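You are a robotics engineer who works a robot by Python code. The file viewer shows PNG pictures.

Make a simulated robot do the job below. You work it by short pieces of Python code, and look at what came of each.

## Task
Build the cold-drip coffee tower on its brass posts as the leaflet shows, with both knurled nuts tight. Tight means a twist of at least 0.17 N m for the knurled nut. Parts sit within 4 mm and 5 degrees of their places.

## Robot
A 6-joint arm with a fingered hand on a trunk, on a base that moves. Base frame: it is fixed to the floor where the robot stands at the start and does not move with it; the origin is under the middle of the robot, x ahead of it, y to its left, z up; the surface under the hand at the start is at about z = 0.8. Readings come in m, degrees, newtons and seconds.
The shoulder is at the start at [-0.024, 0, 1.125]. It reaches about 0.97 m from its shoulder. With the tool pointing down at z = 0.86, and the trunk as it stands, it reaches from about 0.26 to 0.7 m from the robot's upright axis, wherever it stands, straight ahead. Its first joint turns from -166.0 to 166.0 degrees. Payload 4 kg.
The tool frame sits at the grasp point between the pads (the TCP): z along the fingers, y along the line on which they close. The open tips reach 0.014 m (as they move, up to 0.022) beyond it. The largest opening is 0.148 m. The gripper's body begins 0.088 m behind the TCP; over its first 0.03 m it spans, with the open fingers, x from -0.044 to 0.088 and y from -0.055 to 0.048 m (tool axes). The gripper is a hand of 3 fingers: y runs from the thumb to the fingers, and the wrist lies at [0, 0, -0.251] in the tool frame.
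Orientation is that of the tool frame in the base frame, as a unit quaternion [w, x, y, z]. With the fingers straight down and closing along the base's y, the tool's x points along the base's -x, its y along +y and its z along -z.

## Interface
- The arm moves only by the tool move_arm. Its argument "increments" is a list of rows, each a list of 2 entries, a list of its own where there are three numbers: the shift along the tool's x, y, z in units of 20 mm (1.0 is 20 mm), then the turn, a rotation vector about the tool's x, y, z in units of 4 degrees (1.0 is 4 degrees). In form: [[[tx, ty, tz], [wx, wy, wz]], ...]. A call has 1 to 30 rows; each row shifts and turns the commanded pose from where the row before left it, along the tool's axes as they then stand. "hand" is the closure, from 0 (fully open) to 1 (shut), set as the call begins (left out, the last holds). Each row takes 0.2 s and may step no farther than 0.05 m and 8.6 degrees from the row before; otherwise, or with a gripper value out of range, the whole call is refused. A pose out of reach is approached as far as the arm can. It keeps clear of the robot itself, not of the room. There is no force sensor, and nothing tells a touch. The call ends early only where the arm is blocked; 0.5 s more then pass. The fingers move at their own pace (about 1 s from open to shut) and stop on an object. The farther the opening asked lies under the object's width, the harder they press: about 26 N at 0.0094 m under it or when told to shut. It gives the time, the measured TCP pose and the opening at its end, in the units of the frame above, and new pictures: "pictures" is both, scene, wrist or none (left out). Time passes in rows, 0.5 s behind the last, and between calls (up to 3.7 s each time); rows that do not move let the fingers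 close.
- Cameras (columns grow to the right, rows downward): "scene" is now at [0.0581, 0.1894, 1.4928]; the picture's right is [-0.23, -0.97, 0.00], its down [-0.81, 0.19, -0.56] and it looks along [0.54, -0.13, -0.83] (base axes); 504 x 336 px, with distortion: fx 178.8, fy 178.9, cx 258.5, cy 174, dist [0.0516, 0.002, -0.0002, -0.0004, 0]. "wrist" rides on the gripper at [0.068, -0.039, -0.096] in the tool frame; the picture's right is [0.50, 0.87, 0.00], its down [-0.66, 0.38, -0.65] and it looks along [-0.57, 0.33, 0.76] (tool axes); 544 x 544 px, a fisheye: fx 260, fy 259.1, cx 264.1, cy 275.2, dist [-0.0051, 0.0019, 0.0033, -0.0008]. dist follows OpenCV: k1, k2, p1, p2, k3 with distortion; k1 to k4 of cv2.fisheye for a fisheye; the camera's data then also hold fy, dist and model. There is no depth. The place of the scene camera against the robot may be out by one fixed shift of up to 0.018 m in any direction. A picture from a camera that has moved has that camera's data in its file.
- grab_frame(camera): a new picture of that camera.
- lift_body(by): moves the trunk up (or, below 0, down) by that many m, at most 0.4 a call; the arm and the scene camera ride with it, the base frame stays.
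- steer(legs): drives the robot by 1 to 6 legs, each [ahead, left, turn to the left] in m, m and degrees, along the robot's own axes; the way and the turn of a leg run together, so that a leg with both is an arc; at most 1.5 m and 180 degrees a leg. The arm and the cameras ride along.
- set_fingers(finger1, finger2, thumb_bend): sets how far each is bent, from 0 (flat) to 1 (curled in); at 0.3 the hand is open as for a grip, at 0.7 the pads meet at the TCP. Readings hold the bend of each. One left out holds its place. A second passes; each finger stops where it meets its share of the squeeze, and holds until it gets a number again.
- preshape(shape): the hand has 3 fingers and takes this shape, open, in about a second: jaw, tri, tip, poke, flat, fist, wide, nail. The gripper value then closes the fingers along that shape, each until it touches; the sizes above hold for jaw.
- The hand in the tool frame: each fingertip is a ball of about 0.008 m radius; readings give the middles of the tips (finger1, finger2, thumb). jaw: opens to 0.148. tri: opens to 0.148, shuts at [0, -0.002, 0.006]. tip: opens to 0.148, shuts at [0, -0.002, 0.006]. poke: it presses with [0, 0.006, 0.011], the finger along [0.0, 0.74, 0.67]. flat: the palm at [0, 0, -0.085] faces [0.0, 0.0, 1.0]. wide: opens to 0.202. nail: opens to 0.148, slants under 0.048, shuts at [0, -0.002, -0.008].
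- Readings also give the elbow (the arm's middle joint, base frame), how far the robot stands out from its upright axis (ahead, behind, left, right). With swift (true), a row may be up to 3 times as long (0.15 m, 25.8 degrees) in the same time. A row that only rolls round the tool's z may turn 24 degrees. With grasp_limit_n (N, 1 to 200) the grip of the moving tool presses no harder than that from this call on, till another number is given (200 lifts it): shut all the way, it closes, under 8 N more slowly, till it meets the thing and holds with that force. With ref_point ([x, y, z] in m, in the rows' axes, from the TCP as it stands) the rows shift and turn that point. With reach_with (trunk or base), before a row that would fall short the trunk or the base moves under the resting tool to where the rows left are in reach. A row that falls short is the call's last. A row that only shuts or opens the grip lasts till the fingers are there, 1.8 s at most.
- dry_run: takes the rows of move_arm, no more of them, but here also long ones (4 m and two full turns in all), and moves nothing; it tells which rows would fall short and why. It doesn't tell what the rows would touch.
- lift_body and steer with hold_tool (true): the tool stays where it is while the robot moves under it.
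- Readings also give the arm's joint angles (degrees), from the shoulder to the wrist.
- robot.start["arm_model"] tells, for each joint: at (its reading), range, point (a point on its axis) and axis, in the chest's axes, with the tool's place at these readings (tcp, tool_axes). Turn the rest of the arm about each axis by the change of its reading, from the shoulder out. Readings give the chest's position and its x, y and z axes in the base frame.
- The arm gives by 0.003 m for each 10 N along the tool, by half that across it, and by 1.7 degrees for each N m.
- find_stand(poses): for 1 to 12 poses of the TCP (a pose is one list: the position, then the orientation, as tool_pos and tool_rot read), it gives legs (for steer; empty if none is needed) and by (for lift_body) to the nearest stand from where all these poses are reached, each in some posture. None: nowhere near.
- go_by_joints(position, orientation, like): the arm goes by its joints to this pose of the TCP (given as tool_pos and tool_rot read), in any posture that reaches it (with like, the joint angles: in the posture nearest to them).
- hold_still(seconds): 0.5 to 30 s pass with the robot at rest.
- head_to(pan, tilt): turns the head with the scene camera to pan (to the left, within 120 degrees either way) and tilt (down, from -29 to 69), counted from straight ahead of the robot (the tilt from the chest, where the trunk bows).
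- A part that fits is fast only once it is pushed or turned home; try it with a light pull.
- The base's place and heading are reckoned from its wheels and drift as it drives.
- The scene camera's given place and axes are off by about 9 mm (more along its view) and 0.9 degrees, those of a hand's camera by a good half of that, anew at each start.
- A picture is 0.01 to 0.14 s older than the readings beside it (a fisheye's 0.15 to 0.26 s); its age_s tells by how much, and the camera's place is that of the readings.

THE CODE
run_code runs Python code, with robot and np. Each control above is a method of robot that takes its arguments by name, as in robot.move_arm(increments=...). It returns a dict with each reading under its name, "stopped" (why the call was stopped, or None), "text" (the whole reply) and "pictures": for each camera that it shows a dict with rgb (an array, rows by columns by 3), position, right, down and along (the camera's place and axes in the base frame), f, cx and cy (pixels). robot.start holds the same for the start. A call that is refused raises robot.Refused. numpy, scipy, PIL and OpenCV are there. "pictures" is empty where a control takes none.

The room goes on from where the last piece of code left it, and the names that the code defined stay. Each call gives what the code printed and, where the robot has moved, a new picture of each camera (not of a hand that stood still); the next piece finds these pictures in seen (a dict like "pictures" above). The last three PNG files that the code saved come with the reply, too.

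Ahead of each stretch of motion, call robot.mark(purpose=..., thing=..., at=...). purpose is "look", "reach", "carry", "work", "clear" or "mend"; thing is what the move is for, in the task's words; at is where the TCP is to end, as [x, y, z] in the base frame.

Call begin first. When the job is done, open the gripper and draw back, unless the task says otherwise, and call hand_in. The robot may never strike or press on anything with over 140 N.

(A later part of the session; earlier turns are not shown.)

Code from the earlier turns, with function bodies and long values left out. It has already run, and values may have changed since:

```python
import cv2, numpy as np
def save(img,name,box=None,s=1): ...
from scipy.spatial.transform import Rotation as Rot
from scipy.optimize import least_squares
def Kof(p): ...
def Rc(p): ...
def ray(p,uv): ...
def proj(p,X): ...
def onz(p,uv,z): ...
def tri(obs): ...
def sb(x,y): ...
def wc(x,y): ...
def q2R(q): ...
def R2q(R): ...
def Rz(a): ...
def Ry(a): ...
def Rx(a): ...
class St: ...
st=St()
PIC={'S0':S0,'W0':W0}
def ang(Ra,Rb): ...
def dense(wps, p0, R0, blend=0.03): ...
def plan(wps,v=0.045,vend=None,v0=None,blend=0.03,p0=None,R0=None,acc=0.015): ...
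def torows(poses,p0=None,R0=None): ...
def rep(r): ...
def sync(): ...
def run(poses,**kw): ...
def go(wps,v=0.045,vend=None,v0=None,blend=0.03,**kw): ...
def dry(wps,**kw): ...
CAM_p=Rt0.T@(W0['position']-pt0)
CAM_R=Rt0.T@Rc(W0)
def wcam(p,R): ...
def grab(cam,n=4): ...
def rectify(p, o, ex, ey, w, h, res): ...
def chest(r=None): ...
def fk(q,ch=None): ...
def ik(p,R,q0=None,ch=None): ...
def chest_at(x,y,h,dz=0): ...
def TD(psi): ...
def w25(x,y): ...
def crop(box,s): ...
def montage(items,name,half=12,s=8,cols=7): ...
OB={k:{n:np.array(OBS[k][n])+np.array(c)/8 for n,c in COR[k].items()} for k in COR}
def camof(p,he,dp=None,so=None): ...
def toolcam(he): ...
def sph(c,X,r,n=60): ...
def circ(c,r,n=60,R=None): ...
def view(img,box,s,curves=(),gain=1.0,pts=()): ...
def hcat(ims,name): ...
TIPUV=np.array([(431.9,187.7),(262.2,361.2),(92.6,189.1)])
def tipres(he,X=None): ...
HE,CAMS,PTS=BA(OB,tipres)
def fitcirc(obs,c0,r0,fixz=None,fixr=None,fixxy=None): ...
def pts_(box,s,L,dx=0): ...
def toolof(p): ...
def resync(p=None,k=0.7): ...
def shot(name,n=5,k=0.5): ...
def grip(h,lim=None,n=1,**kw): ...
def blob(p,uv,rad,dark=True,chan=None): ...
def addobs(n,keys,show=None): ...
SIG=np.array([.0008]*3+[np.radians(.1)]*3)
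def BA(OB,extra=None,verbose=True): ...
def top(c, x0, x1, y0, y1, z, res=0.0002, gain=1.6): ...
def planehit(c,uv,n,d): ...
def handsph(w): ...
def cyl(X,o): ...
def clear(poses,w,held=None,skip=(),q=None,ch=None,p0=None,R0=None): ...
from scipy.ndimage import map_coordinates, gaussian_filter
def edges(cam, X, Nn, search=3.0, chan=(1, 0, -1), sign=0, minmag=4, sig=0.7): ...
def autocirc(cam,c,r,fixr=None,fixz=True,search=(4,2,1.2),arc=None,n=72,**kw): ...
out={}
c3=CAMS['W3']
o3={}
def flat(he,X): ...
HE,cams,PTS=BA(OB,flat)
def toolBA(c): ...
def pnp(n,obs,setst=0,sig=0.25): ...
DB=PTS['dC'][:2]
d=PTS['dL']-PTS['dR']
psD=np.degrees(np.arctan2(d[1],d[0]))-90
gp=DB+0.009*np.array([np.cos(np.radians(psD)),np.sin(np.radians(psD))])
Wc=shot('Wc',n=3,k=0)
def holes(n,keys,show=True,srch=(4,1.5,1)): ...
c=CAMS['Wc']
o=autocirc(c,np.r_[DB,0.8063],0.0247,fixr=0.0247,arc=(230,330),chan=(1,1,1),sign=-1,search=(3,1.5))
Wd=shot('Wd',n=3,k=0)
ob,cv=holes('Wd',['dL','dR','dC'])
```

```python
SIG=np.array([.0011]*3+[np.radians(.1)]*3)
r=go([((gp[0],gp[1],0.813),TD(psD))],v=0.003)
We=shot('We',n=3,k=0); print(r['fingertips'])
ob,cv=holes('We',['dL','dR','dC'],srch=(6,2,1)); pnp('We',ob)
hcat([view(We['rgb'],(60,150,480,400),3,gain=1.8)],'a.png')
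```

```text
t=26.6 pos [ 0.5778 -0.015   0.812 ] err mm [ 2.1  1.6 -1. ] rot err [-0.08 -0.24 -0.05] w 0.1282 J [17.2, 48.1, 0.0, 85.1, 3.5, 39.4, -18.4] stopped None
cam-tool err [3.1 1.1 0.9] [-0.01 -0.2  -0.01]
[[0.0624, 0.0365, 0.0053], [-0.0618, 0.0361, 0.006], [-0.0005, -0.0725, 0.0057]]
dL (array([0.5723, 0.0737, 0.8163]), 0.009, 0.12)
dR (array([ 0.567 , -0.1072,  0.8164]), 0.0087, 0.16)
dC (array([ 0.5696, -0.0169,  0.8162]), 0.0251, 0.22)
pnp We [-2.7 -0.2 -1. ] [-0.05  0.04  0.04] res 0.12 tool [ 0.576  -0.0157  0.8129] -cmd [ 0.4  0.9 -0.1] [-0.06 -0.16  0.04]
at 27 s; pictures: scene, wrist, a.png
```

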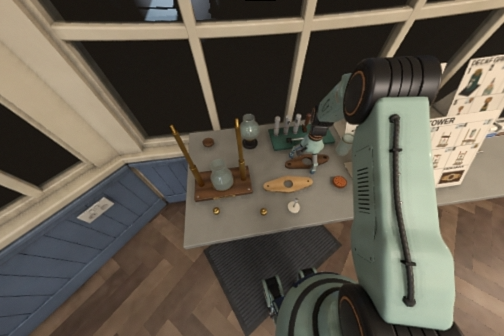

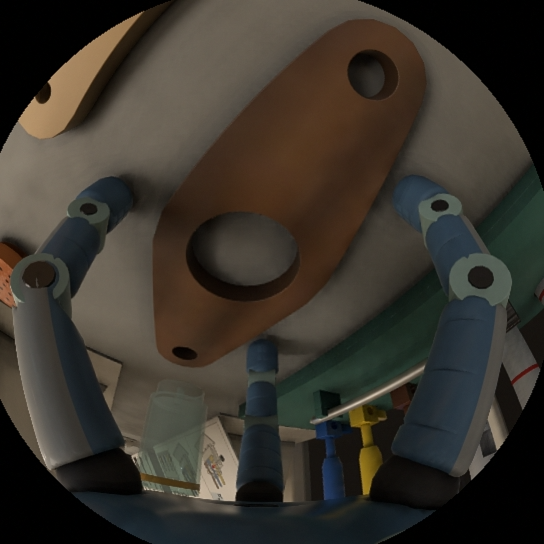

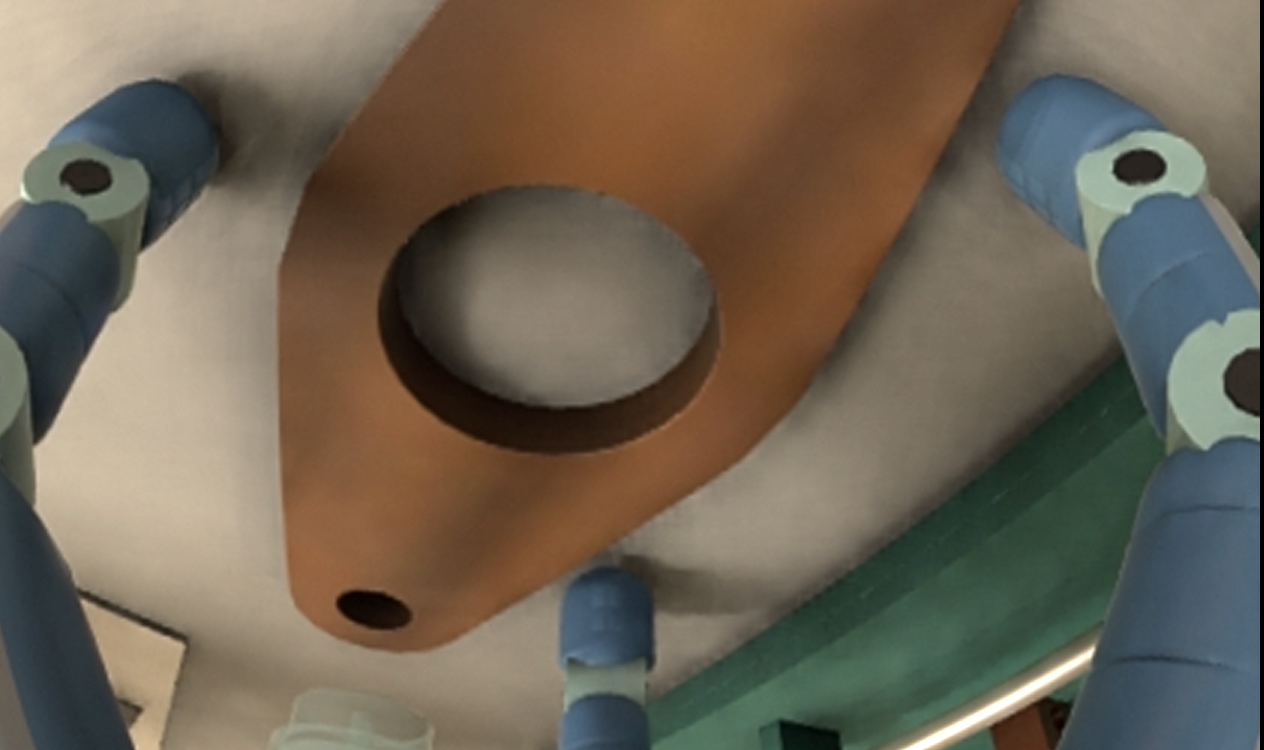

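```python
robot.mark(purpose='reach',thing='dark shelf',at=[gp[0],gp[1],0.813])
r=grip(1.0,25)
Wf=shot('Wf',n=3,k=0)
ob,cv=holes('Wf',['dL','dR','dC'],srch=(6,2,1)); 
hcat([view(Wf['rgb'],(60,10,480,400),3,cv,gain=1.8)],'a.png')
```

```text
t=27.3 pos [ 0.578  -0.0149  0.8122] err mm [ 2.3  1.7 -0.8] rot err [-0.08 -0.24 -0.22] w 0.1179 J [17.2, 48.1, 0.0, 85.0, 3.4, 39.4, -18.2] stopped None
[0.39, 0.39, 0.37] [[0.0567, 0.0331, 0.0056], [-0.0573, 0.0327, 0.0065], [0.0, -0.0662, 0.0065]]
cam-tool err [3.3 1.2 1.1] [-0.07 -0.19 -0.02]
dL (array([0.5725, 0.0734, 0.8163]), 0.009, 0.12)
dR (array([ 0.5673, -0.1079,  0.8164]), 0.0087, 0.11)
dC (array([ 0.5699, -0.0174,  0.8162]), 0.0251, 0.25)
at 27 s; pictures: scene, wrist, a.png
```

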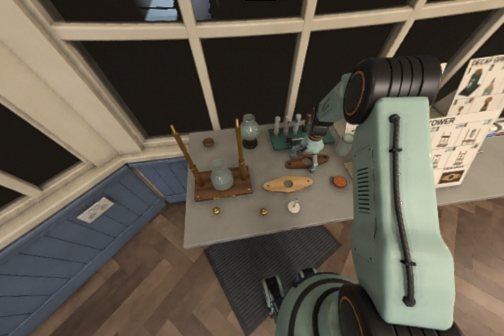

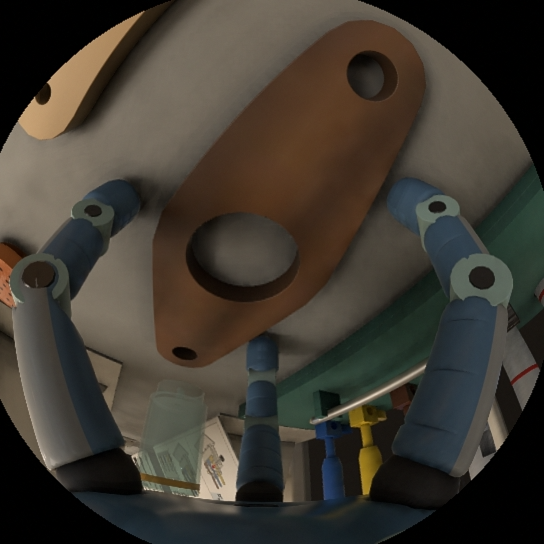

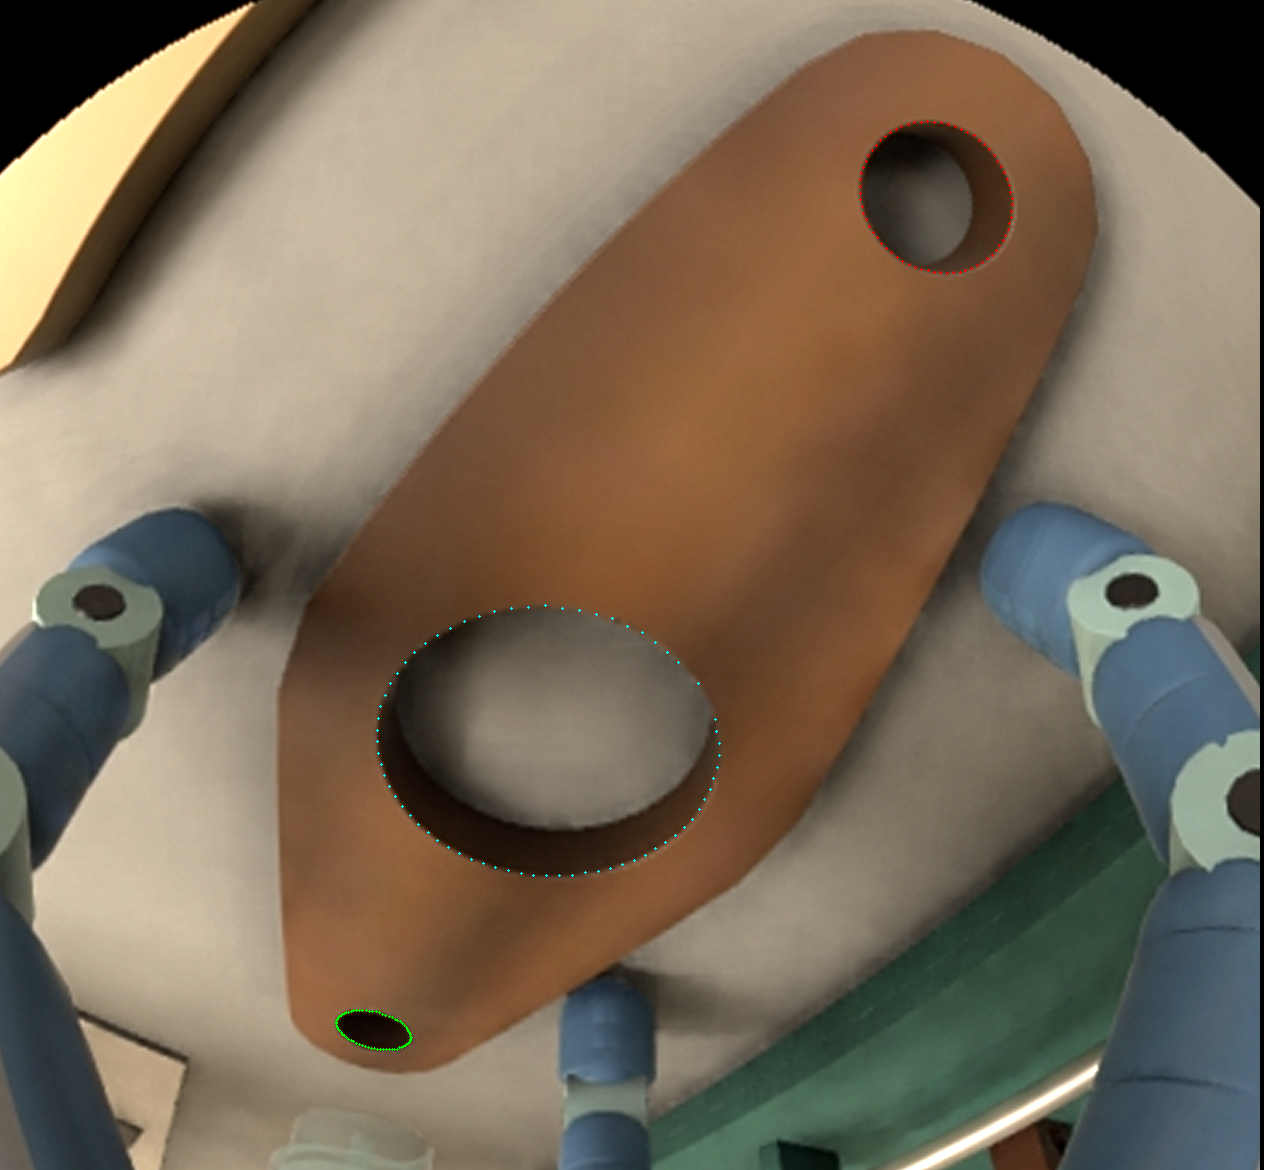

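```python
r=robot.hold_still(seconds=0.5); rep(r); print(r['bend'],r['fingertips'])
Wg=shot('Wg',n=2,k=0)
hcat([view(Wg['rgb'],(60,150,480,400),3,gain=1.8)],'a.png')
```

```text
t=27.8 pos [ 0.5783 -0.0147  0.8124] err mm [ 2.6  1.9 -0.6] rot err [-0.08 -0.24 -0.05] w 0.1097 J [17.2, 48.1, 0.0, 85.1, 3.5, 39.3, -18.3] stopped None
[0.42, 0.42, 0.38] [[0.0518, 0.0304, 0.0053], [-0.052, 0.0298, 0.0067], [0.0002, -0.0686, 0.0057]]
cam-tool err [3.6 1.3 1.2] [-0.07 -0.3  -0.01]
at 28 s; pictures: scene, wrist, a.png
```

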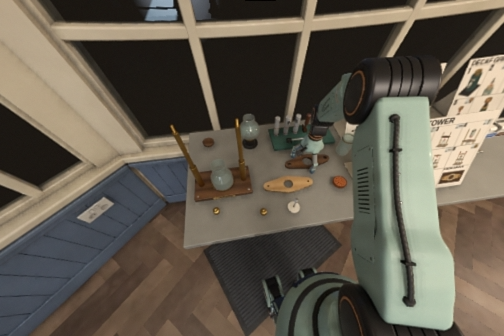

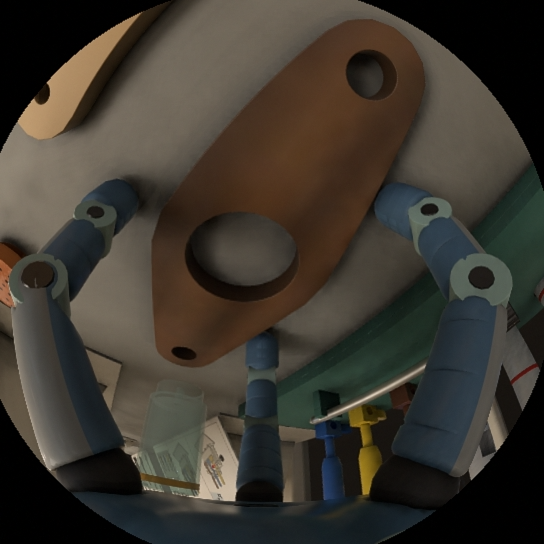

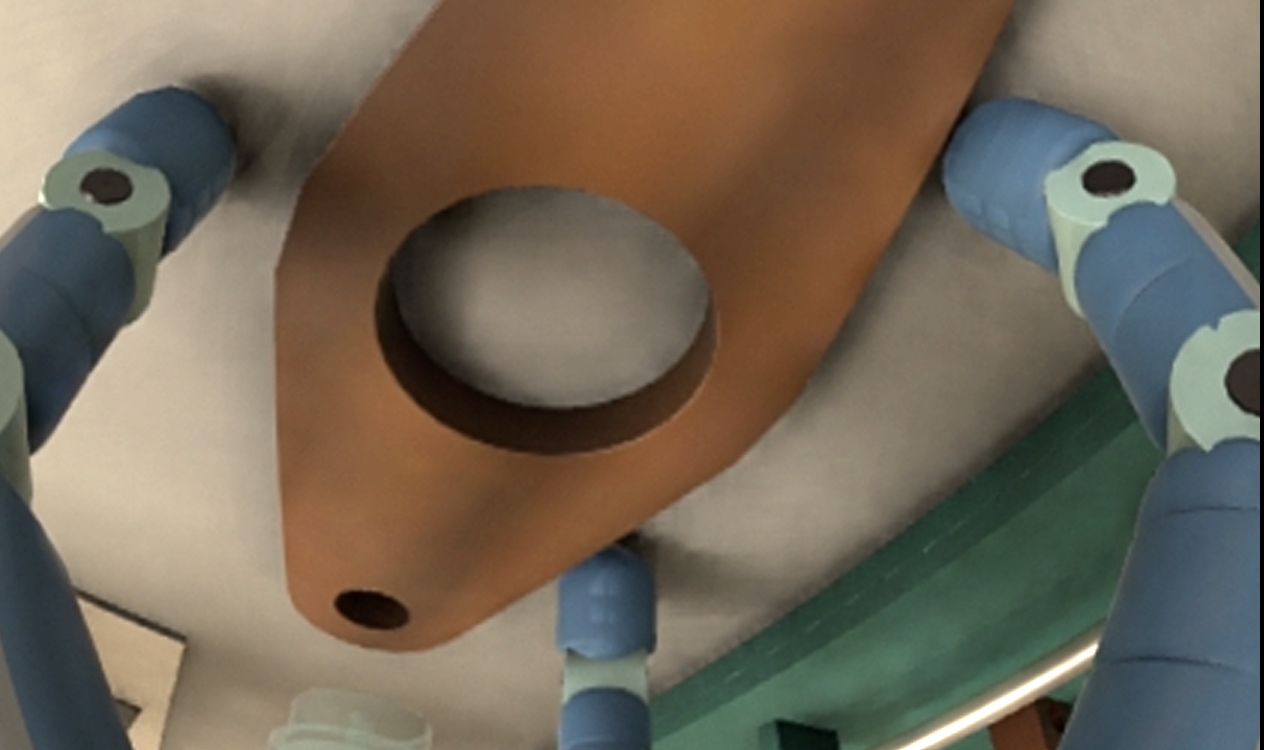

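```python
p=st.p+[0,0,0.0012]
r=run([(p,st.R)]*6); print(r['bend'],r['fingertips'])
Wh=shot('Wh',n=2,k=0)
ob,cv=holes('Wh',['dL','dR','dC'],srch=(6,2,1)); pnp('Wh',ob)
hcat([view(Wh['rgb'],(60,10,480,400),3,gain=1.8)],'a.png')
```

```text
t=29.5 pos [ 0.578  -0.0162  0.8142] err mm [2.3 0.4 0. ] rot err [-0.17 -0.32 -0.22] w 0.0886 J [17.3, 48.0, 0.0, 85.3, 3.4, 39.3, -18.3] stopped None
[0.51, 0.52, 0.39] [[0.0385, 0.0217, 0.0059], [-0.0365, 0.0209, 0.0053], [0.0002, -0.0702, 0.0058]]
cam-tool err [ 1.   1.1 -0. ] [-0.07 -0.21  0.06]
dL (array([0.5615, 0.0747, 0.8163]), 0.0089, 0.11)
dR (array([ 0.5541, -0.1053,  0.8164]), 0.0086, 0.13)
dC (array([ 0.5578, -0.0154,  0.8162]), 0.025, 0.21)
pnp Wh [ 8.  -1.3 -0.7] [-0.1 -0.1  0.6] res 0.56 tool [ 0.5855 -0.0166  0.8136] -cmd [ 9.8 -0.  -0.6] [-0.17 -0.31  0.66]
at 30 s; pictures: scene, wrist, a.png
```

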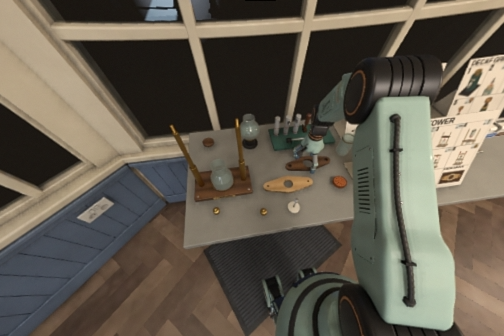

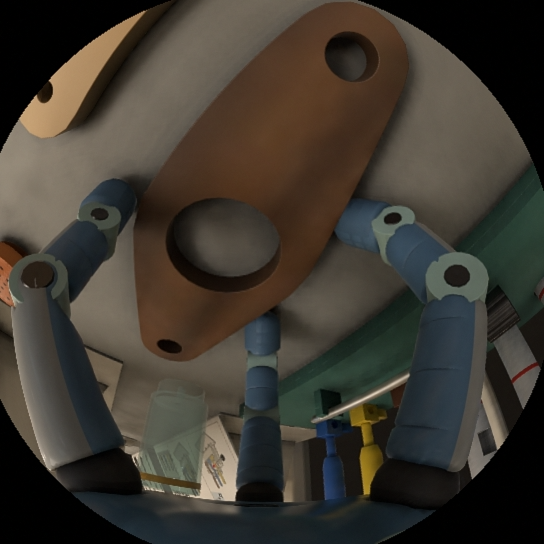

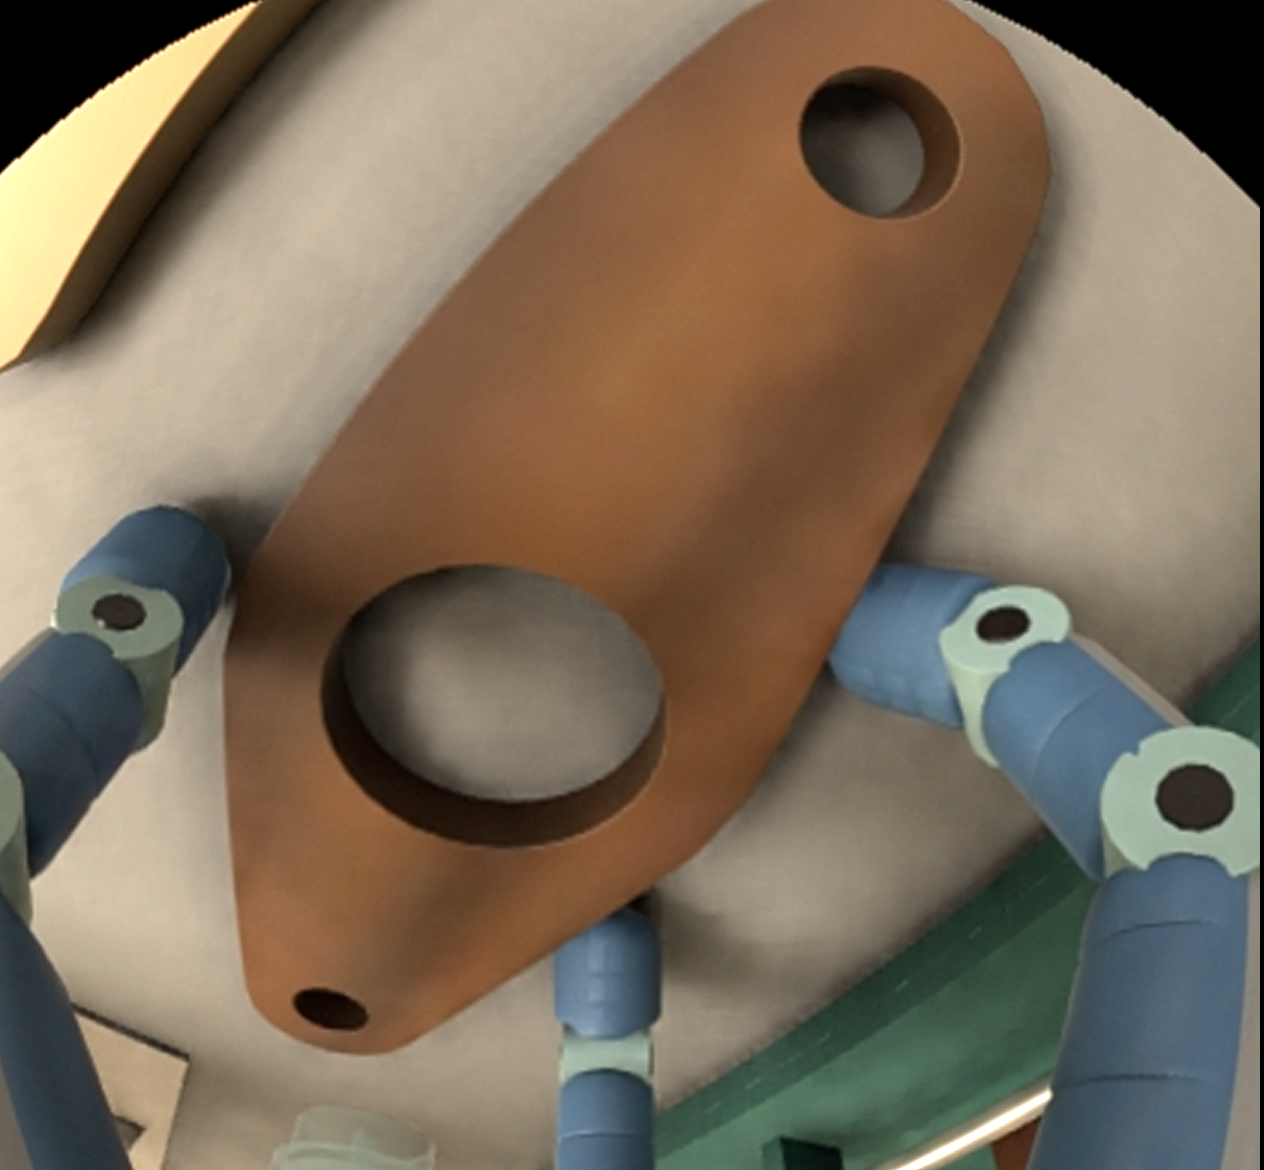

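```python
robot.mark(purpose='mend',thing='dark shelf',at=[0.566,-0.016,0.8158])
r=robot.move_arm(increments=[[[0,0,0],[0,0,0]]]*2,hand=0.135); rep(r); print(r['bend'],r['fingertips'])
Wi=shot('Wi',n=2,k=0)
c=CAMS['Wi']
for k in ('dL','dR','dC'): PTS[k+'0']=PTS[k].copy()
hcat([view(Wi['rgb'],(0,0,480,400),2.5,gain=1.8)],'a.png')
```

```text
t=31.4 pos [ 0.5783 -0.0159  0.8141] err mm [ 2.6  0.7 -0.1] rot err [-0.25 -0.24  0.03] w 0.1287 J [17.3, 48.0, 0.0, 85.2, 3.4, 39.4, -18.2] stopped None
[0.37, 0.37, 0.35] [[0.0604, 0.0346, 0.0072], [-0.0599, 0.0344, 0.007], [0.0007, -0.0706, 0.0074]]
cam-tool err [ 1.2  1.4 -0.1] [-0.04 -0.14  0.1 ]
at 31 s; pictures: scene, wrist, a.png
```

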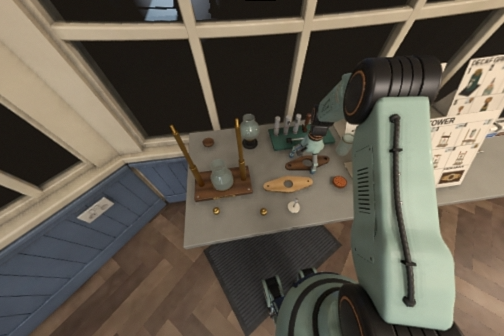

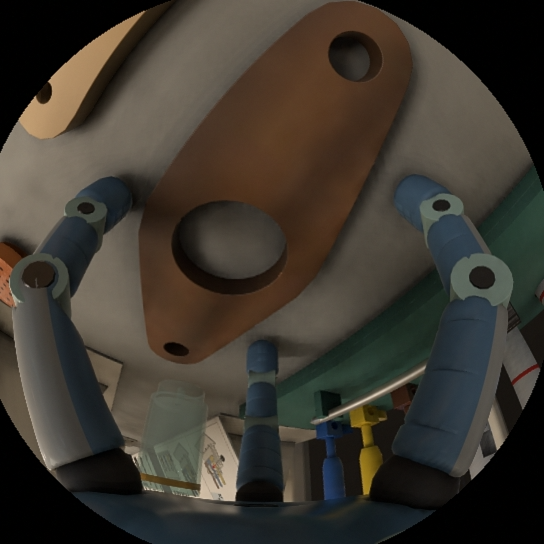

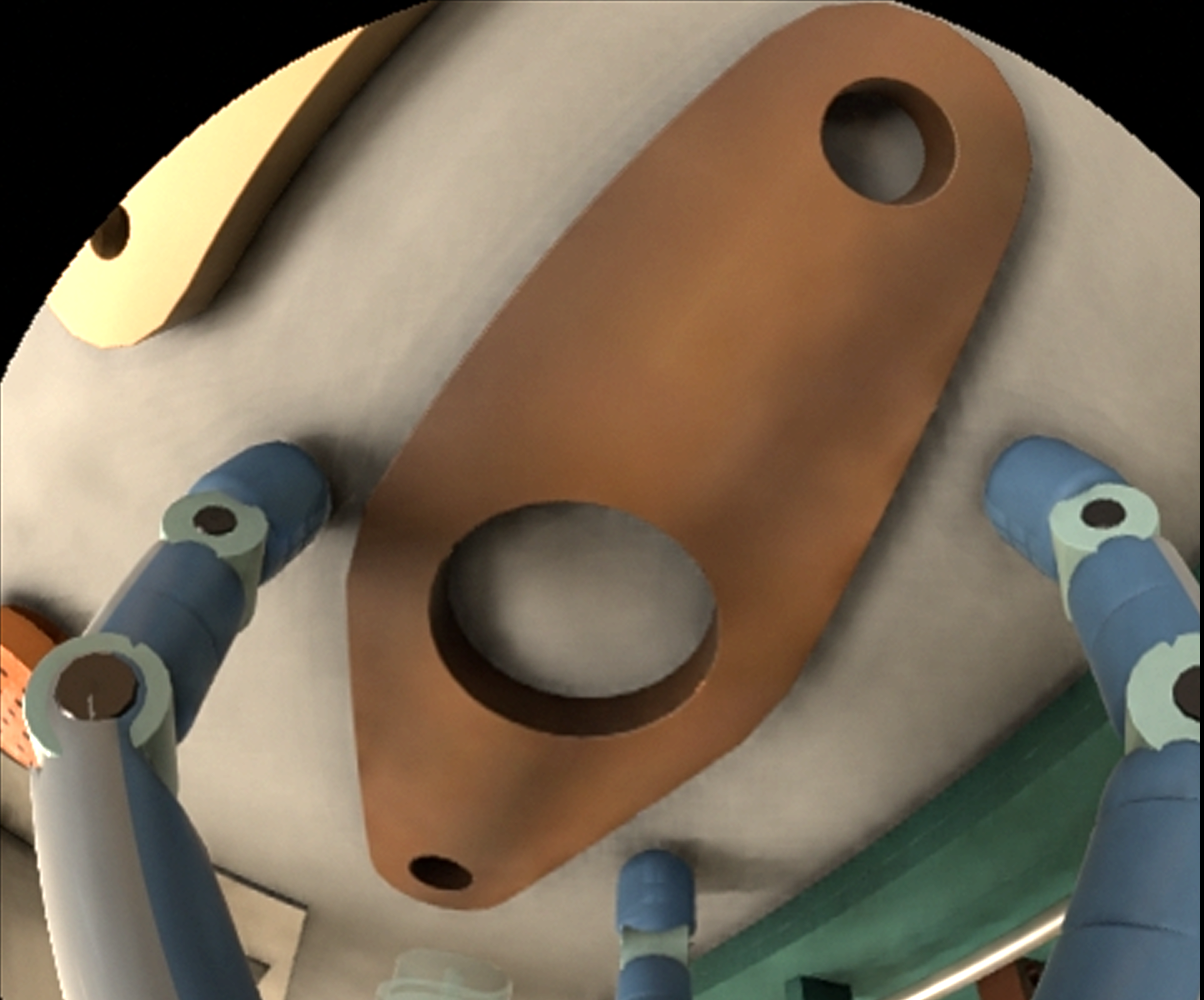

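```python
TIPUV[1,1]=357.7
def flat(he,X):
    return np.r_[tipres(he)*0.6,(X['lL'][2]-0.811)/.0004,(X['lL'][2]-X['lR'][2])/.0003,(X['sFL'][2]-X['sFR'][2])/.0003,(X['sBR'][2]-X['sFR'][2])/.0005,(X['dL'][2]-X['lL'][2])/.001,(X['dL'][2]-X['dR'][2])/.0003,(X['dC']-(X['dL']+X['dR'])/2)/.0002]
for n in ('Wc','Wd','We'):
    ob,cv=holes(n,['dL','dR','dC'],srch=(2,1))
    for k,uv in ob: OB[k][n]=uv
for k in ('dL0','dR0','dC0'): PTS.pop(k)
HE,cams,PTS=BA(OB,flat,verbose=False); CAMS.update(cams); print(tipres(HE),tipres.x)
for n in PIC:
    if n[0]=='W' and n not in cams: CAMS[n]=camof(PIC[n],HE)
def tcam(p):
    # camera in a frame fixed to the tool, with z up: x=tool y, y=tool x, z=-tool z
    c=toolcam(HE); F=np.array([[0,1,0],[1,0,0],[0,0,-1.]])
    for k in ('position','right','down','along'): c[k]=F@c[k]
    c['rgb']=p['rgb']; return c
def inhand(p,guess,rads,z0,srch=(6,2,1),L=0.1793):
    c=tcam(p); cv=[]; cs=[]
    for uv,r0 in zip(guess,rads):
        o=autocirc(c,onz(c,uv,z0),r0,chan=(1,0,-0.7),sign=1,search=srch); cv.append(o[3]); cs.append(o[0]); print(o[:3])
    d=cs[0]-cs[1]; s=L/np.linalg.norm(d); o=c['position']; cs=[o+(x-o)*s for x in cs]
    print('in hand (ahead,left,up):',cs,'yaw',np.degrees(np.arctan2(d[1],d[0]))-90)
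    return cs,cv
cs,cv=inhand(Wi,[w25(890,141),w25(442,873),w25(574,619)],[0.0087,0.0087,0.0247],-0.003)
```

```text
dL (array([0.5692, 0.0732, 0.8163]), 0.0088, 0.12)
dR (array([ 0.5642, -0.1059,  0.8164]), 0.0086, 0.14)
dC (array([ 0.5667, -0.0163,  0.8162]), 0.0248, 0.22)
dL (array([0.5692, 0.0732, 0.8163]), 0.0088, 0.13)
dR (array([ 0.5642, -0.1058,  0.8164]), 0.0086, 0.11)
dC (array([ 0.5667, -0.0163,  0.8162]), 0.0248, 0.23)
dL (array([0.5692, 0.0733, 0.8163]), 0.0089, 0.11)
dR (array([ 0.5642, -0.1059,  0.8164]), 0.0086, 0.15)
dC (array([ 0.5667, -0.0164,  0.8162]), 0.0248, 0.23)
he mm [-2.4045  4.3356  9.4394] +- [0.861  0.6975 0.6881] deg [ 0.3038 -0.8176  0.3003] +- [0.0999 0.0962 0.0957] so [ 0.0006  0.0002 -0.0002  0.0003] cost 45.325396886400576
lL [0.479  0.2034 0.8111] {}
lR [0.4607 0.0243 0.811 ] {}
dL [0.5698 0.0733 0.8111] {}
sFR [0.4808 0.2897 0.821 ] {}
sFL [0.4963 0.4976 0.821 ] {}
sBR [0.59   0.2809 0.8209] {}
or [ 0.422  -0.1054  0.8196] {}
ft [0.3628 0.1278 0.8718] {'W0': [0.0, -0.8]}
lf [ 0.3289 -0.1683  0.8063] {}
g1 [0.6704 0.1162 0.8158] {}
dR [ 0.5653 -0.1061  0.8112] {}
dC [ 0.5676 -0.0163  0.8111] {}
[ 0.5008 -0.8815  1.884  -1.1802 -0.2296  1.562  -0.3007  0.1895] [0.0025 0.0009]
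(array([-0.0176,  0.0912, -0.003 ]), 0.0091, 0.13)
(array([-0.0154, -0.0917, -0.003 ]), 0.0088, 0.15)
(array([-0.0166, -0.0003, -0.003 ]), 0.0253, 0.24)
in hand (ahead,left,up): [array([-0.0179,  0.0907, -0.0012]), array([-0.0158, -0.0886, -0.0012]), array([-0.0169,  0.001 , -0.0012])] yaw 0.6630439107494226
at 31 s; pictures: none, as the robot has not moved
```

```python
robot.mark(purpose='mend',thing='dark shelf',at=[0.568,-0.0155,0.8155])
p=st.p+[-0.008,0.001,0.0018]
r=run([(st.p+[-0.001,0,0.0018],st.R),(p,Rz(0.5)@Ry(0.25)@st.R)])
Wj=shot('Wj',n=2,k=0)
cs,cv=inhand(Wj,[(372,74),(184,351),(243,255)],[0.0087,0.0087,0.0247],-0.004,srch=(8,3,1))
r=grip(1.0,25,n=3)
Wk=shot('Wk',n=3,k=0)
hcat([view(Wk['rgb'],(60,10,480,400),3,gain=1.8)],'a.png')
```

```text
t=32.2 pos [ 0.5694 -0.0156  0.8161] err mm [ 1.7 -0.   0.1] rot err [-0.08 -0.01  0.09] w 0.1247 J [17.4, 47.2, 0.0, 86.9, 3.4, 38.9, -19.0] stopped None
cam-tool err [ 1.   0.6 -0.3] [0.   0.07 0.05]
(array([-0.0095,  0.0908, -0.004 ]), 0.0089, 0.13)
(array([-0.0088, -0.0904, -0.004 ]), 0.0087, 0.1)
(array([-0.0091,  0.0003, -0.004 ]), 0.025, 0.21)
in hand (ahead,left,up): [array([-0.0097,  0.0905, -0.0031]), array([-0.009 , -0.0888, -0.0031]), array([-0.0094,  0.001 , -0.0031])] yaw 0.21507559692651057
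t=35.1 pos [ 0.5693 -0.0159  0.8158] err mm [ 1.6 -0.3 -0.2] rot err [0.01 0.07 0.09] w 0.0767 J [17.4, 47.2, 0.0, 86.9, 3.4, 38.9, -19.0] stopped None
[0.58, 0.57, 0.44] [[0.0218, 0.0236, 0.0031], [-0.0234, 0.0233, 0.0028], [0.0002, -0.061, 0.0056]]
cam-tool err [ 0.9  0.3 -0.6] [0.   0.09 0.05]
at 35 s; pictures: scene, wrist, a.png
```

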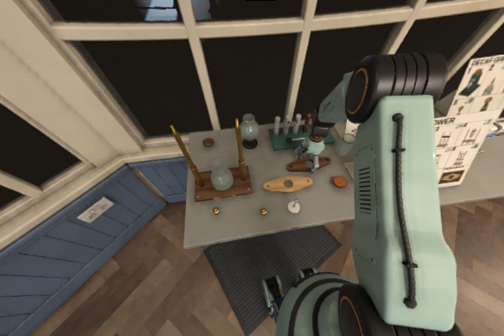

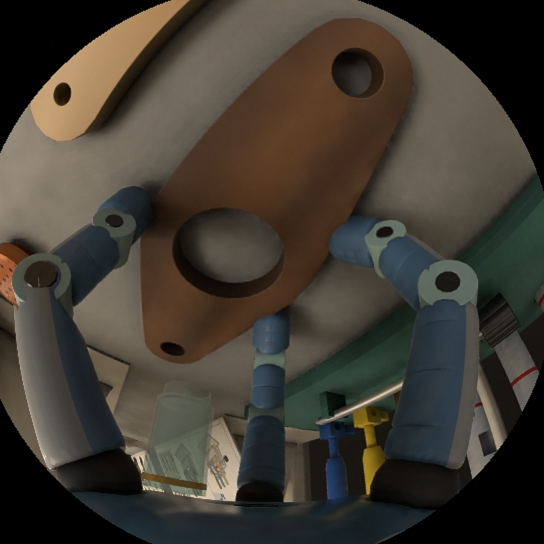

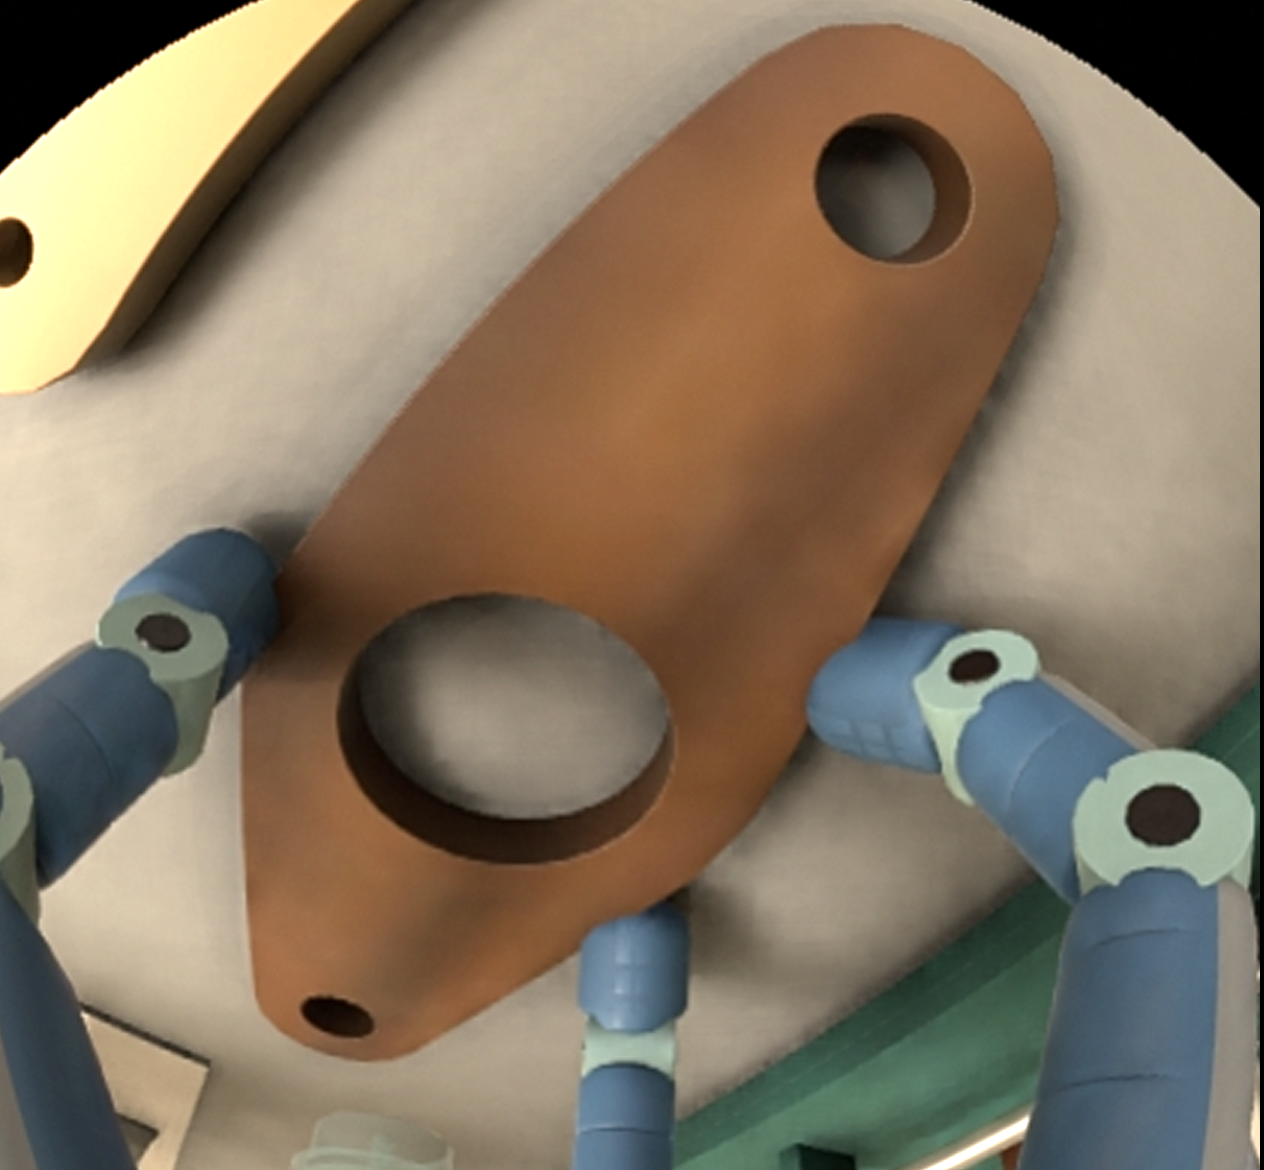

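```python
csk,cv=inhand(Wk,[(357.5,72.5),(172,348.5),(229,252)],[0.0087,0.0087,0.0247],-0.003)
robot.mark(purpose='carry',thing='dark shelf',at=[0.556,0.389,0.96])
r=go([(st.p+[0,0,0.02],None)],v=0.008,v0=0.004,vend=0.008); print(r['bend'],r['fingertips'])
Wl=shot('Wl',n=3,k=0.4)
csl,cv=inhand(Wl,[(357.5,72.5),(172,348.5),(229,252)],[0.0087,0.0087,0.0247],-0.003)
hcat([view(Wl['rgb'],(60,10,480,400),3,cv,gain=1.8)],'a.png')
```

```text
(array([-0.0137,  0.0868, -0.003 ]), 0.0089, 0.13)
(array([-0.0178, -0.0932, -0.003 ]), 0.0086, 0.1)
(array([-0.0158, -0.0031, -0.003 ]), 0.0249, 0.17)
in hand (ahead,left,up): [array([-0.0138,  0.0867, -0.0026]), array([-0.0179, -0.0925, -0.0026]), array([-0.0159, -0.0028, -0.0026])] yaw -1.3061401062759046
t=36.2 pos [ 0.5685 -0.016   0.8356] err mm [ 0.8 -0.4 -0.4] rot err [-0.08 -0.01  0.09] w 0.0766 J [17.6, 45.0, 0.0, 87.3, 3.3, 40.7, -19.0] stopped None
[0.58, 0.58, 0.43] [[0.0242, 0.02, 0.0029], [-0.0243, 0.0197, 0.0047], [0.0004, -0.0644, 0.0047]]
resync [ 0.8 -0.3 -0.1] [-0.   -0.01  0.05]
(array([-0.0197,  0.0875, -0.003 ]), 0.0089, 0.17)
(array([-0.0203, -0.0944, -0.003 ]), 0.0088, 0.13)
(array([-0.0201, -0.0027, -0.003 ]), 0.0251, 0.23)
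in hand (ahead,left,up): [array([-0.0199,  0.0872, -0.0017]), array([-0.0205, -0.0921, -0.0017]), array([-0.0203, -0.0017, -0.0017])] yaw -0.1980024724691276
at 36 s; pictures: scene, wrist, a.png
```

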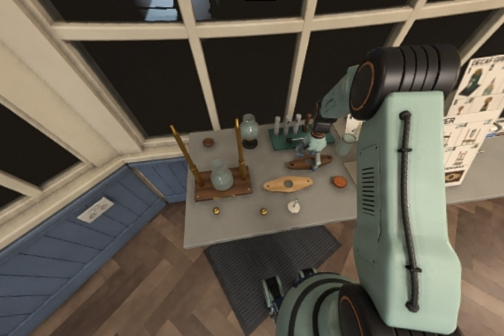

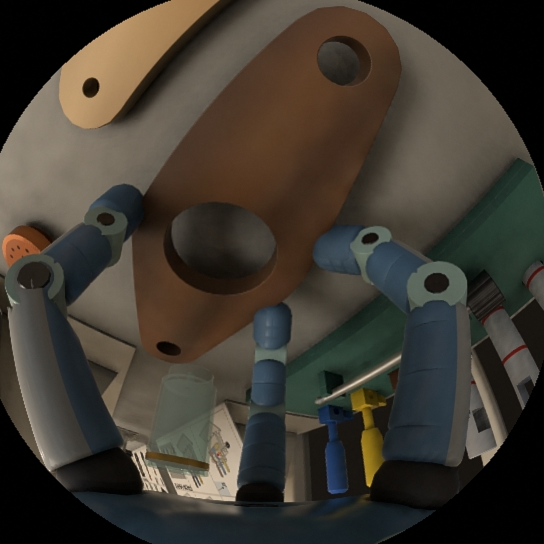

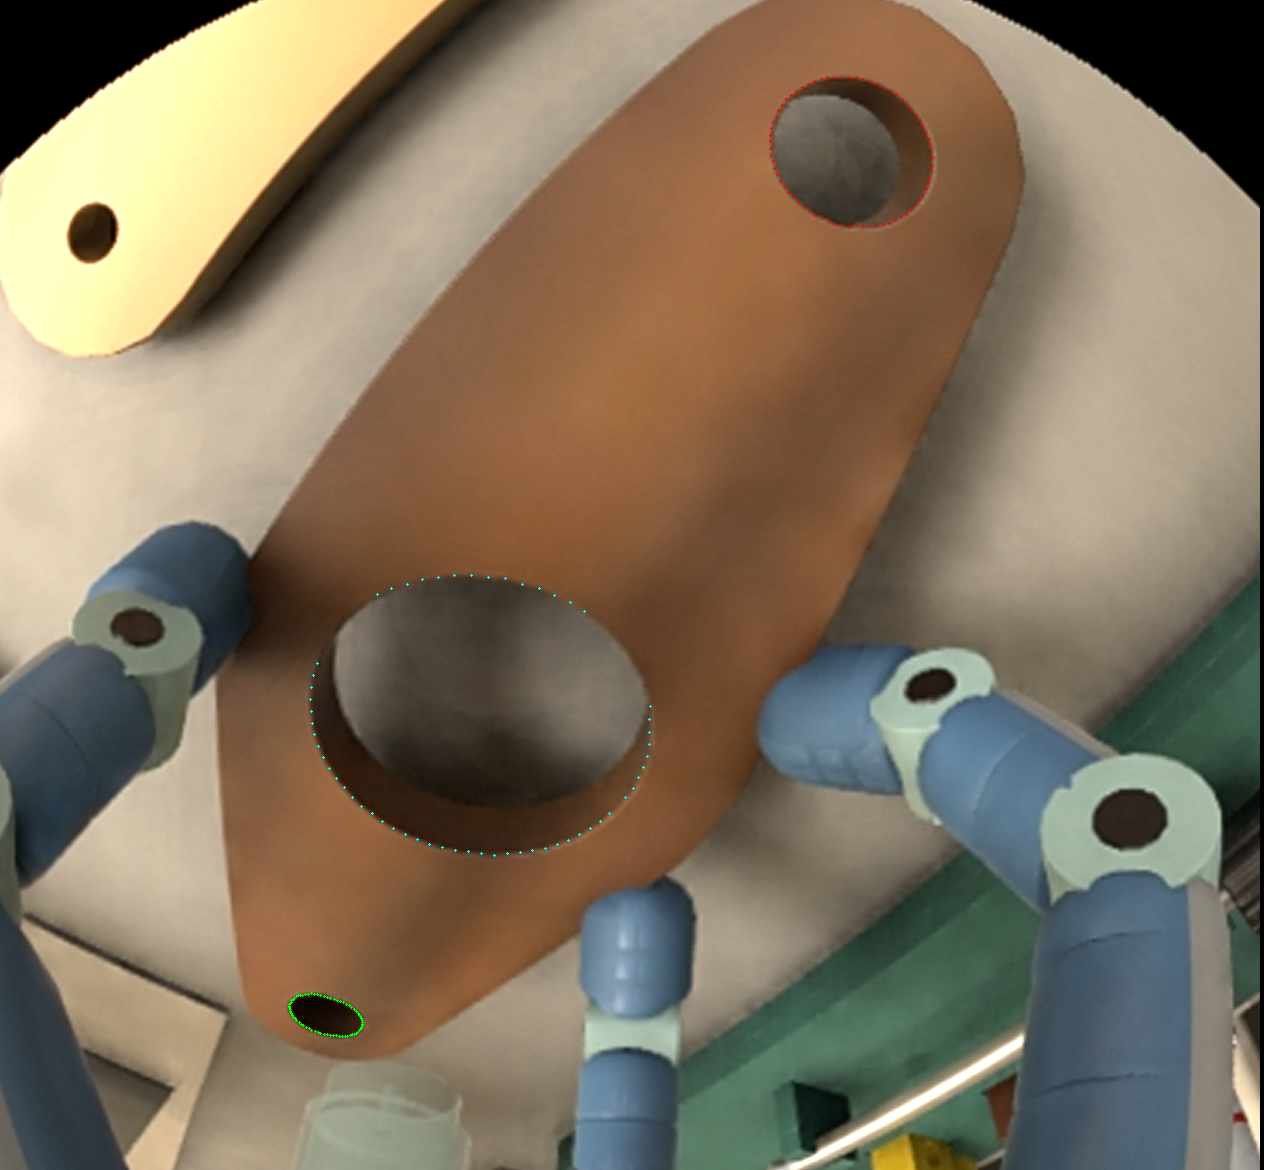

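```python
def bmodel(kind='d'):
    rh,rc=(0.0087,0.0248) if kind=='d' else (0.0047,0.0205)
    X=[];N=[]
    for cy,r,n in [(0.08965,rh,36),(-0.08965,rh,36),(0,rc,72)]:
        t=np.linspace(0,2*np.pi,n,endpoint=False); u=np.stack([np.cos(t),np.sin(t),0*t],1); X.append(u*r+[0,cy,0]); N.append(u)
    return X,N
def fitboard(c,x0,kind='d',srch=(4,2,1.2),pr=True):
    X,N=bmodel(kind); x=np.array(x0,float)
    for se in srch:
        R=Rot.from_rotvec(x[3:]).as_matrix(); E=[]
        for Xi,Ni in zip(X,N):
            W=Xi@R.T+x[:3]; g=gaussian_filter(c['rgb'].astype(float)@np.array([1,0,-0.7]),0.7)
            a=proj(c,W); n=proj(c,W+1e-4*Ni@R.T)-a; t=np.roll(a,-1,0)-np.roll(a,1,0); t/=np.linalg.norm(t,axis=1)[:,None]
            m=np.stack([t[:,1],-t[:,0]],1); m*=np.sign((m*n).sum(1))[:,None]
            s=np.arange(-se,se+.01,0.1); Q=a[:,None,:]+s[None,:,None]*m[:,None,:]
            dv=np.gradient(map_coordinates(g,[Q[...,1],Q[...,0]],order=3,mode='nearest'),0.1,axis=1); j=dv.argmax(1); ok=(dv.max(1)>3)&(j>1)&(j<len(s)-2)
            E.append((Xi[ok],Q[np.arange(len(j)),j][ok],m[ok]))
        XX,UU,MM=[np.vstack([e[i] for e in E]) for i in range(3)]
        s=least_squares(lambda x:((proj(c,XX@Rot.from_rotvec(x[3:]).as_matrix().T+x[:3])-UU)*MM).sum(1),x,x_scale=[1e-3]*3+[1e-2]*3,loss='soft_l1',f_scale=0.3); x=s.x
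    R=Rot.from_rotvec(x[3:]).as_matrix()
    if pr: print('board',(x[:3]*1e3).round(1),'rot(roll,pitch,yaw)',np.degrees(x[3:]).round(2),'rms',np.sqrt(np.mean(s.fun**2)).round(2),len(XX))
    return x,UU
xj,_=fitboard(tcam(Wj),[-0.0094,0.001,-0.003,0,0,0])
xk,_=fitboard(tcam(Wk),[-0.0159,-0.0028,-0.0026,0,0,-0.02])
xl,_=fitboard(tcam(Wl),[-0.0203,-0.0017,-0.0017,0,0,0])
r=robot.hold_still(seconds=1.0); rep(r); print(r['bend'],r['fingertips'])
Wm=shot('Wm',n=2,k=0); xm,U=fitboard(tcam(Wm),xl,srch=(8,4,2,1.2))
hcat([view(Wm['rgb'],(60,0,480,400),3,[U],gain=1.8)],'a.png')
```

```text
board [-9.4  0.9 -3.1] rot(roll,pitch,yaw) [-0.01  0.2   0.21] rms 0.29 144
board [-15.9  -2.9  -2.6] rot(roll,pitch,yaw) [ 0.03 -0.13 -1.31] rms 0.29 143
board [-20.2  -2.1  -2.2] rot(roll,pitch,yaw) [-0.4   0.33 -0.26] rms 0.37 133
t=37.2 pos [ 0.5686 -0.016   0.8356] err mm [ 0.6 -0.3 -0.4] rot err [-0.08 -0.    0.08] w 0.0757 J [17.6, 45.0, 0.0, 87.3, 3.3, 40.7, -19.0] stopped None
[0.59, 0.58, 0.43] [[0.0242, 0.02, 0.0042], [-0.0263, 0.0206, 0.0037], [-0.0002, -0.0655, 0.0037]]
cam-tool err [0.6 0.  0. ] [ 0.08 -0.01 -0.02]
board [-21.3  -2.2  -2.3] rot(roll,pitch,yaw) [-0.2   0.75 -0.45] rms 0.36 130
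at 37 s; pictures: scene, wrist, a.png
```

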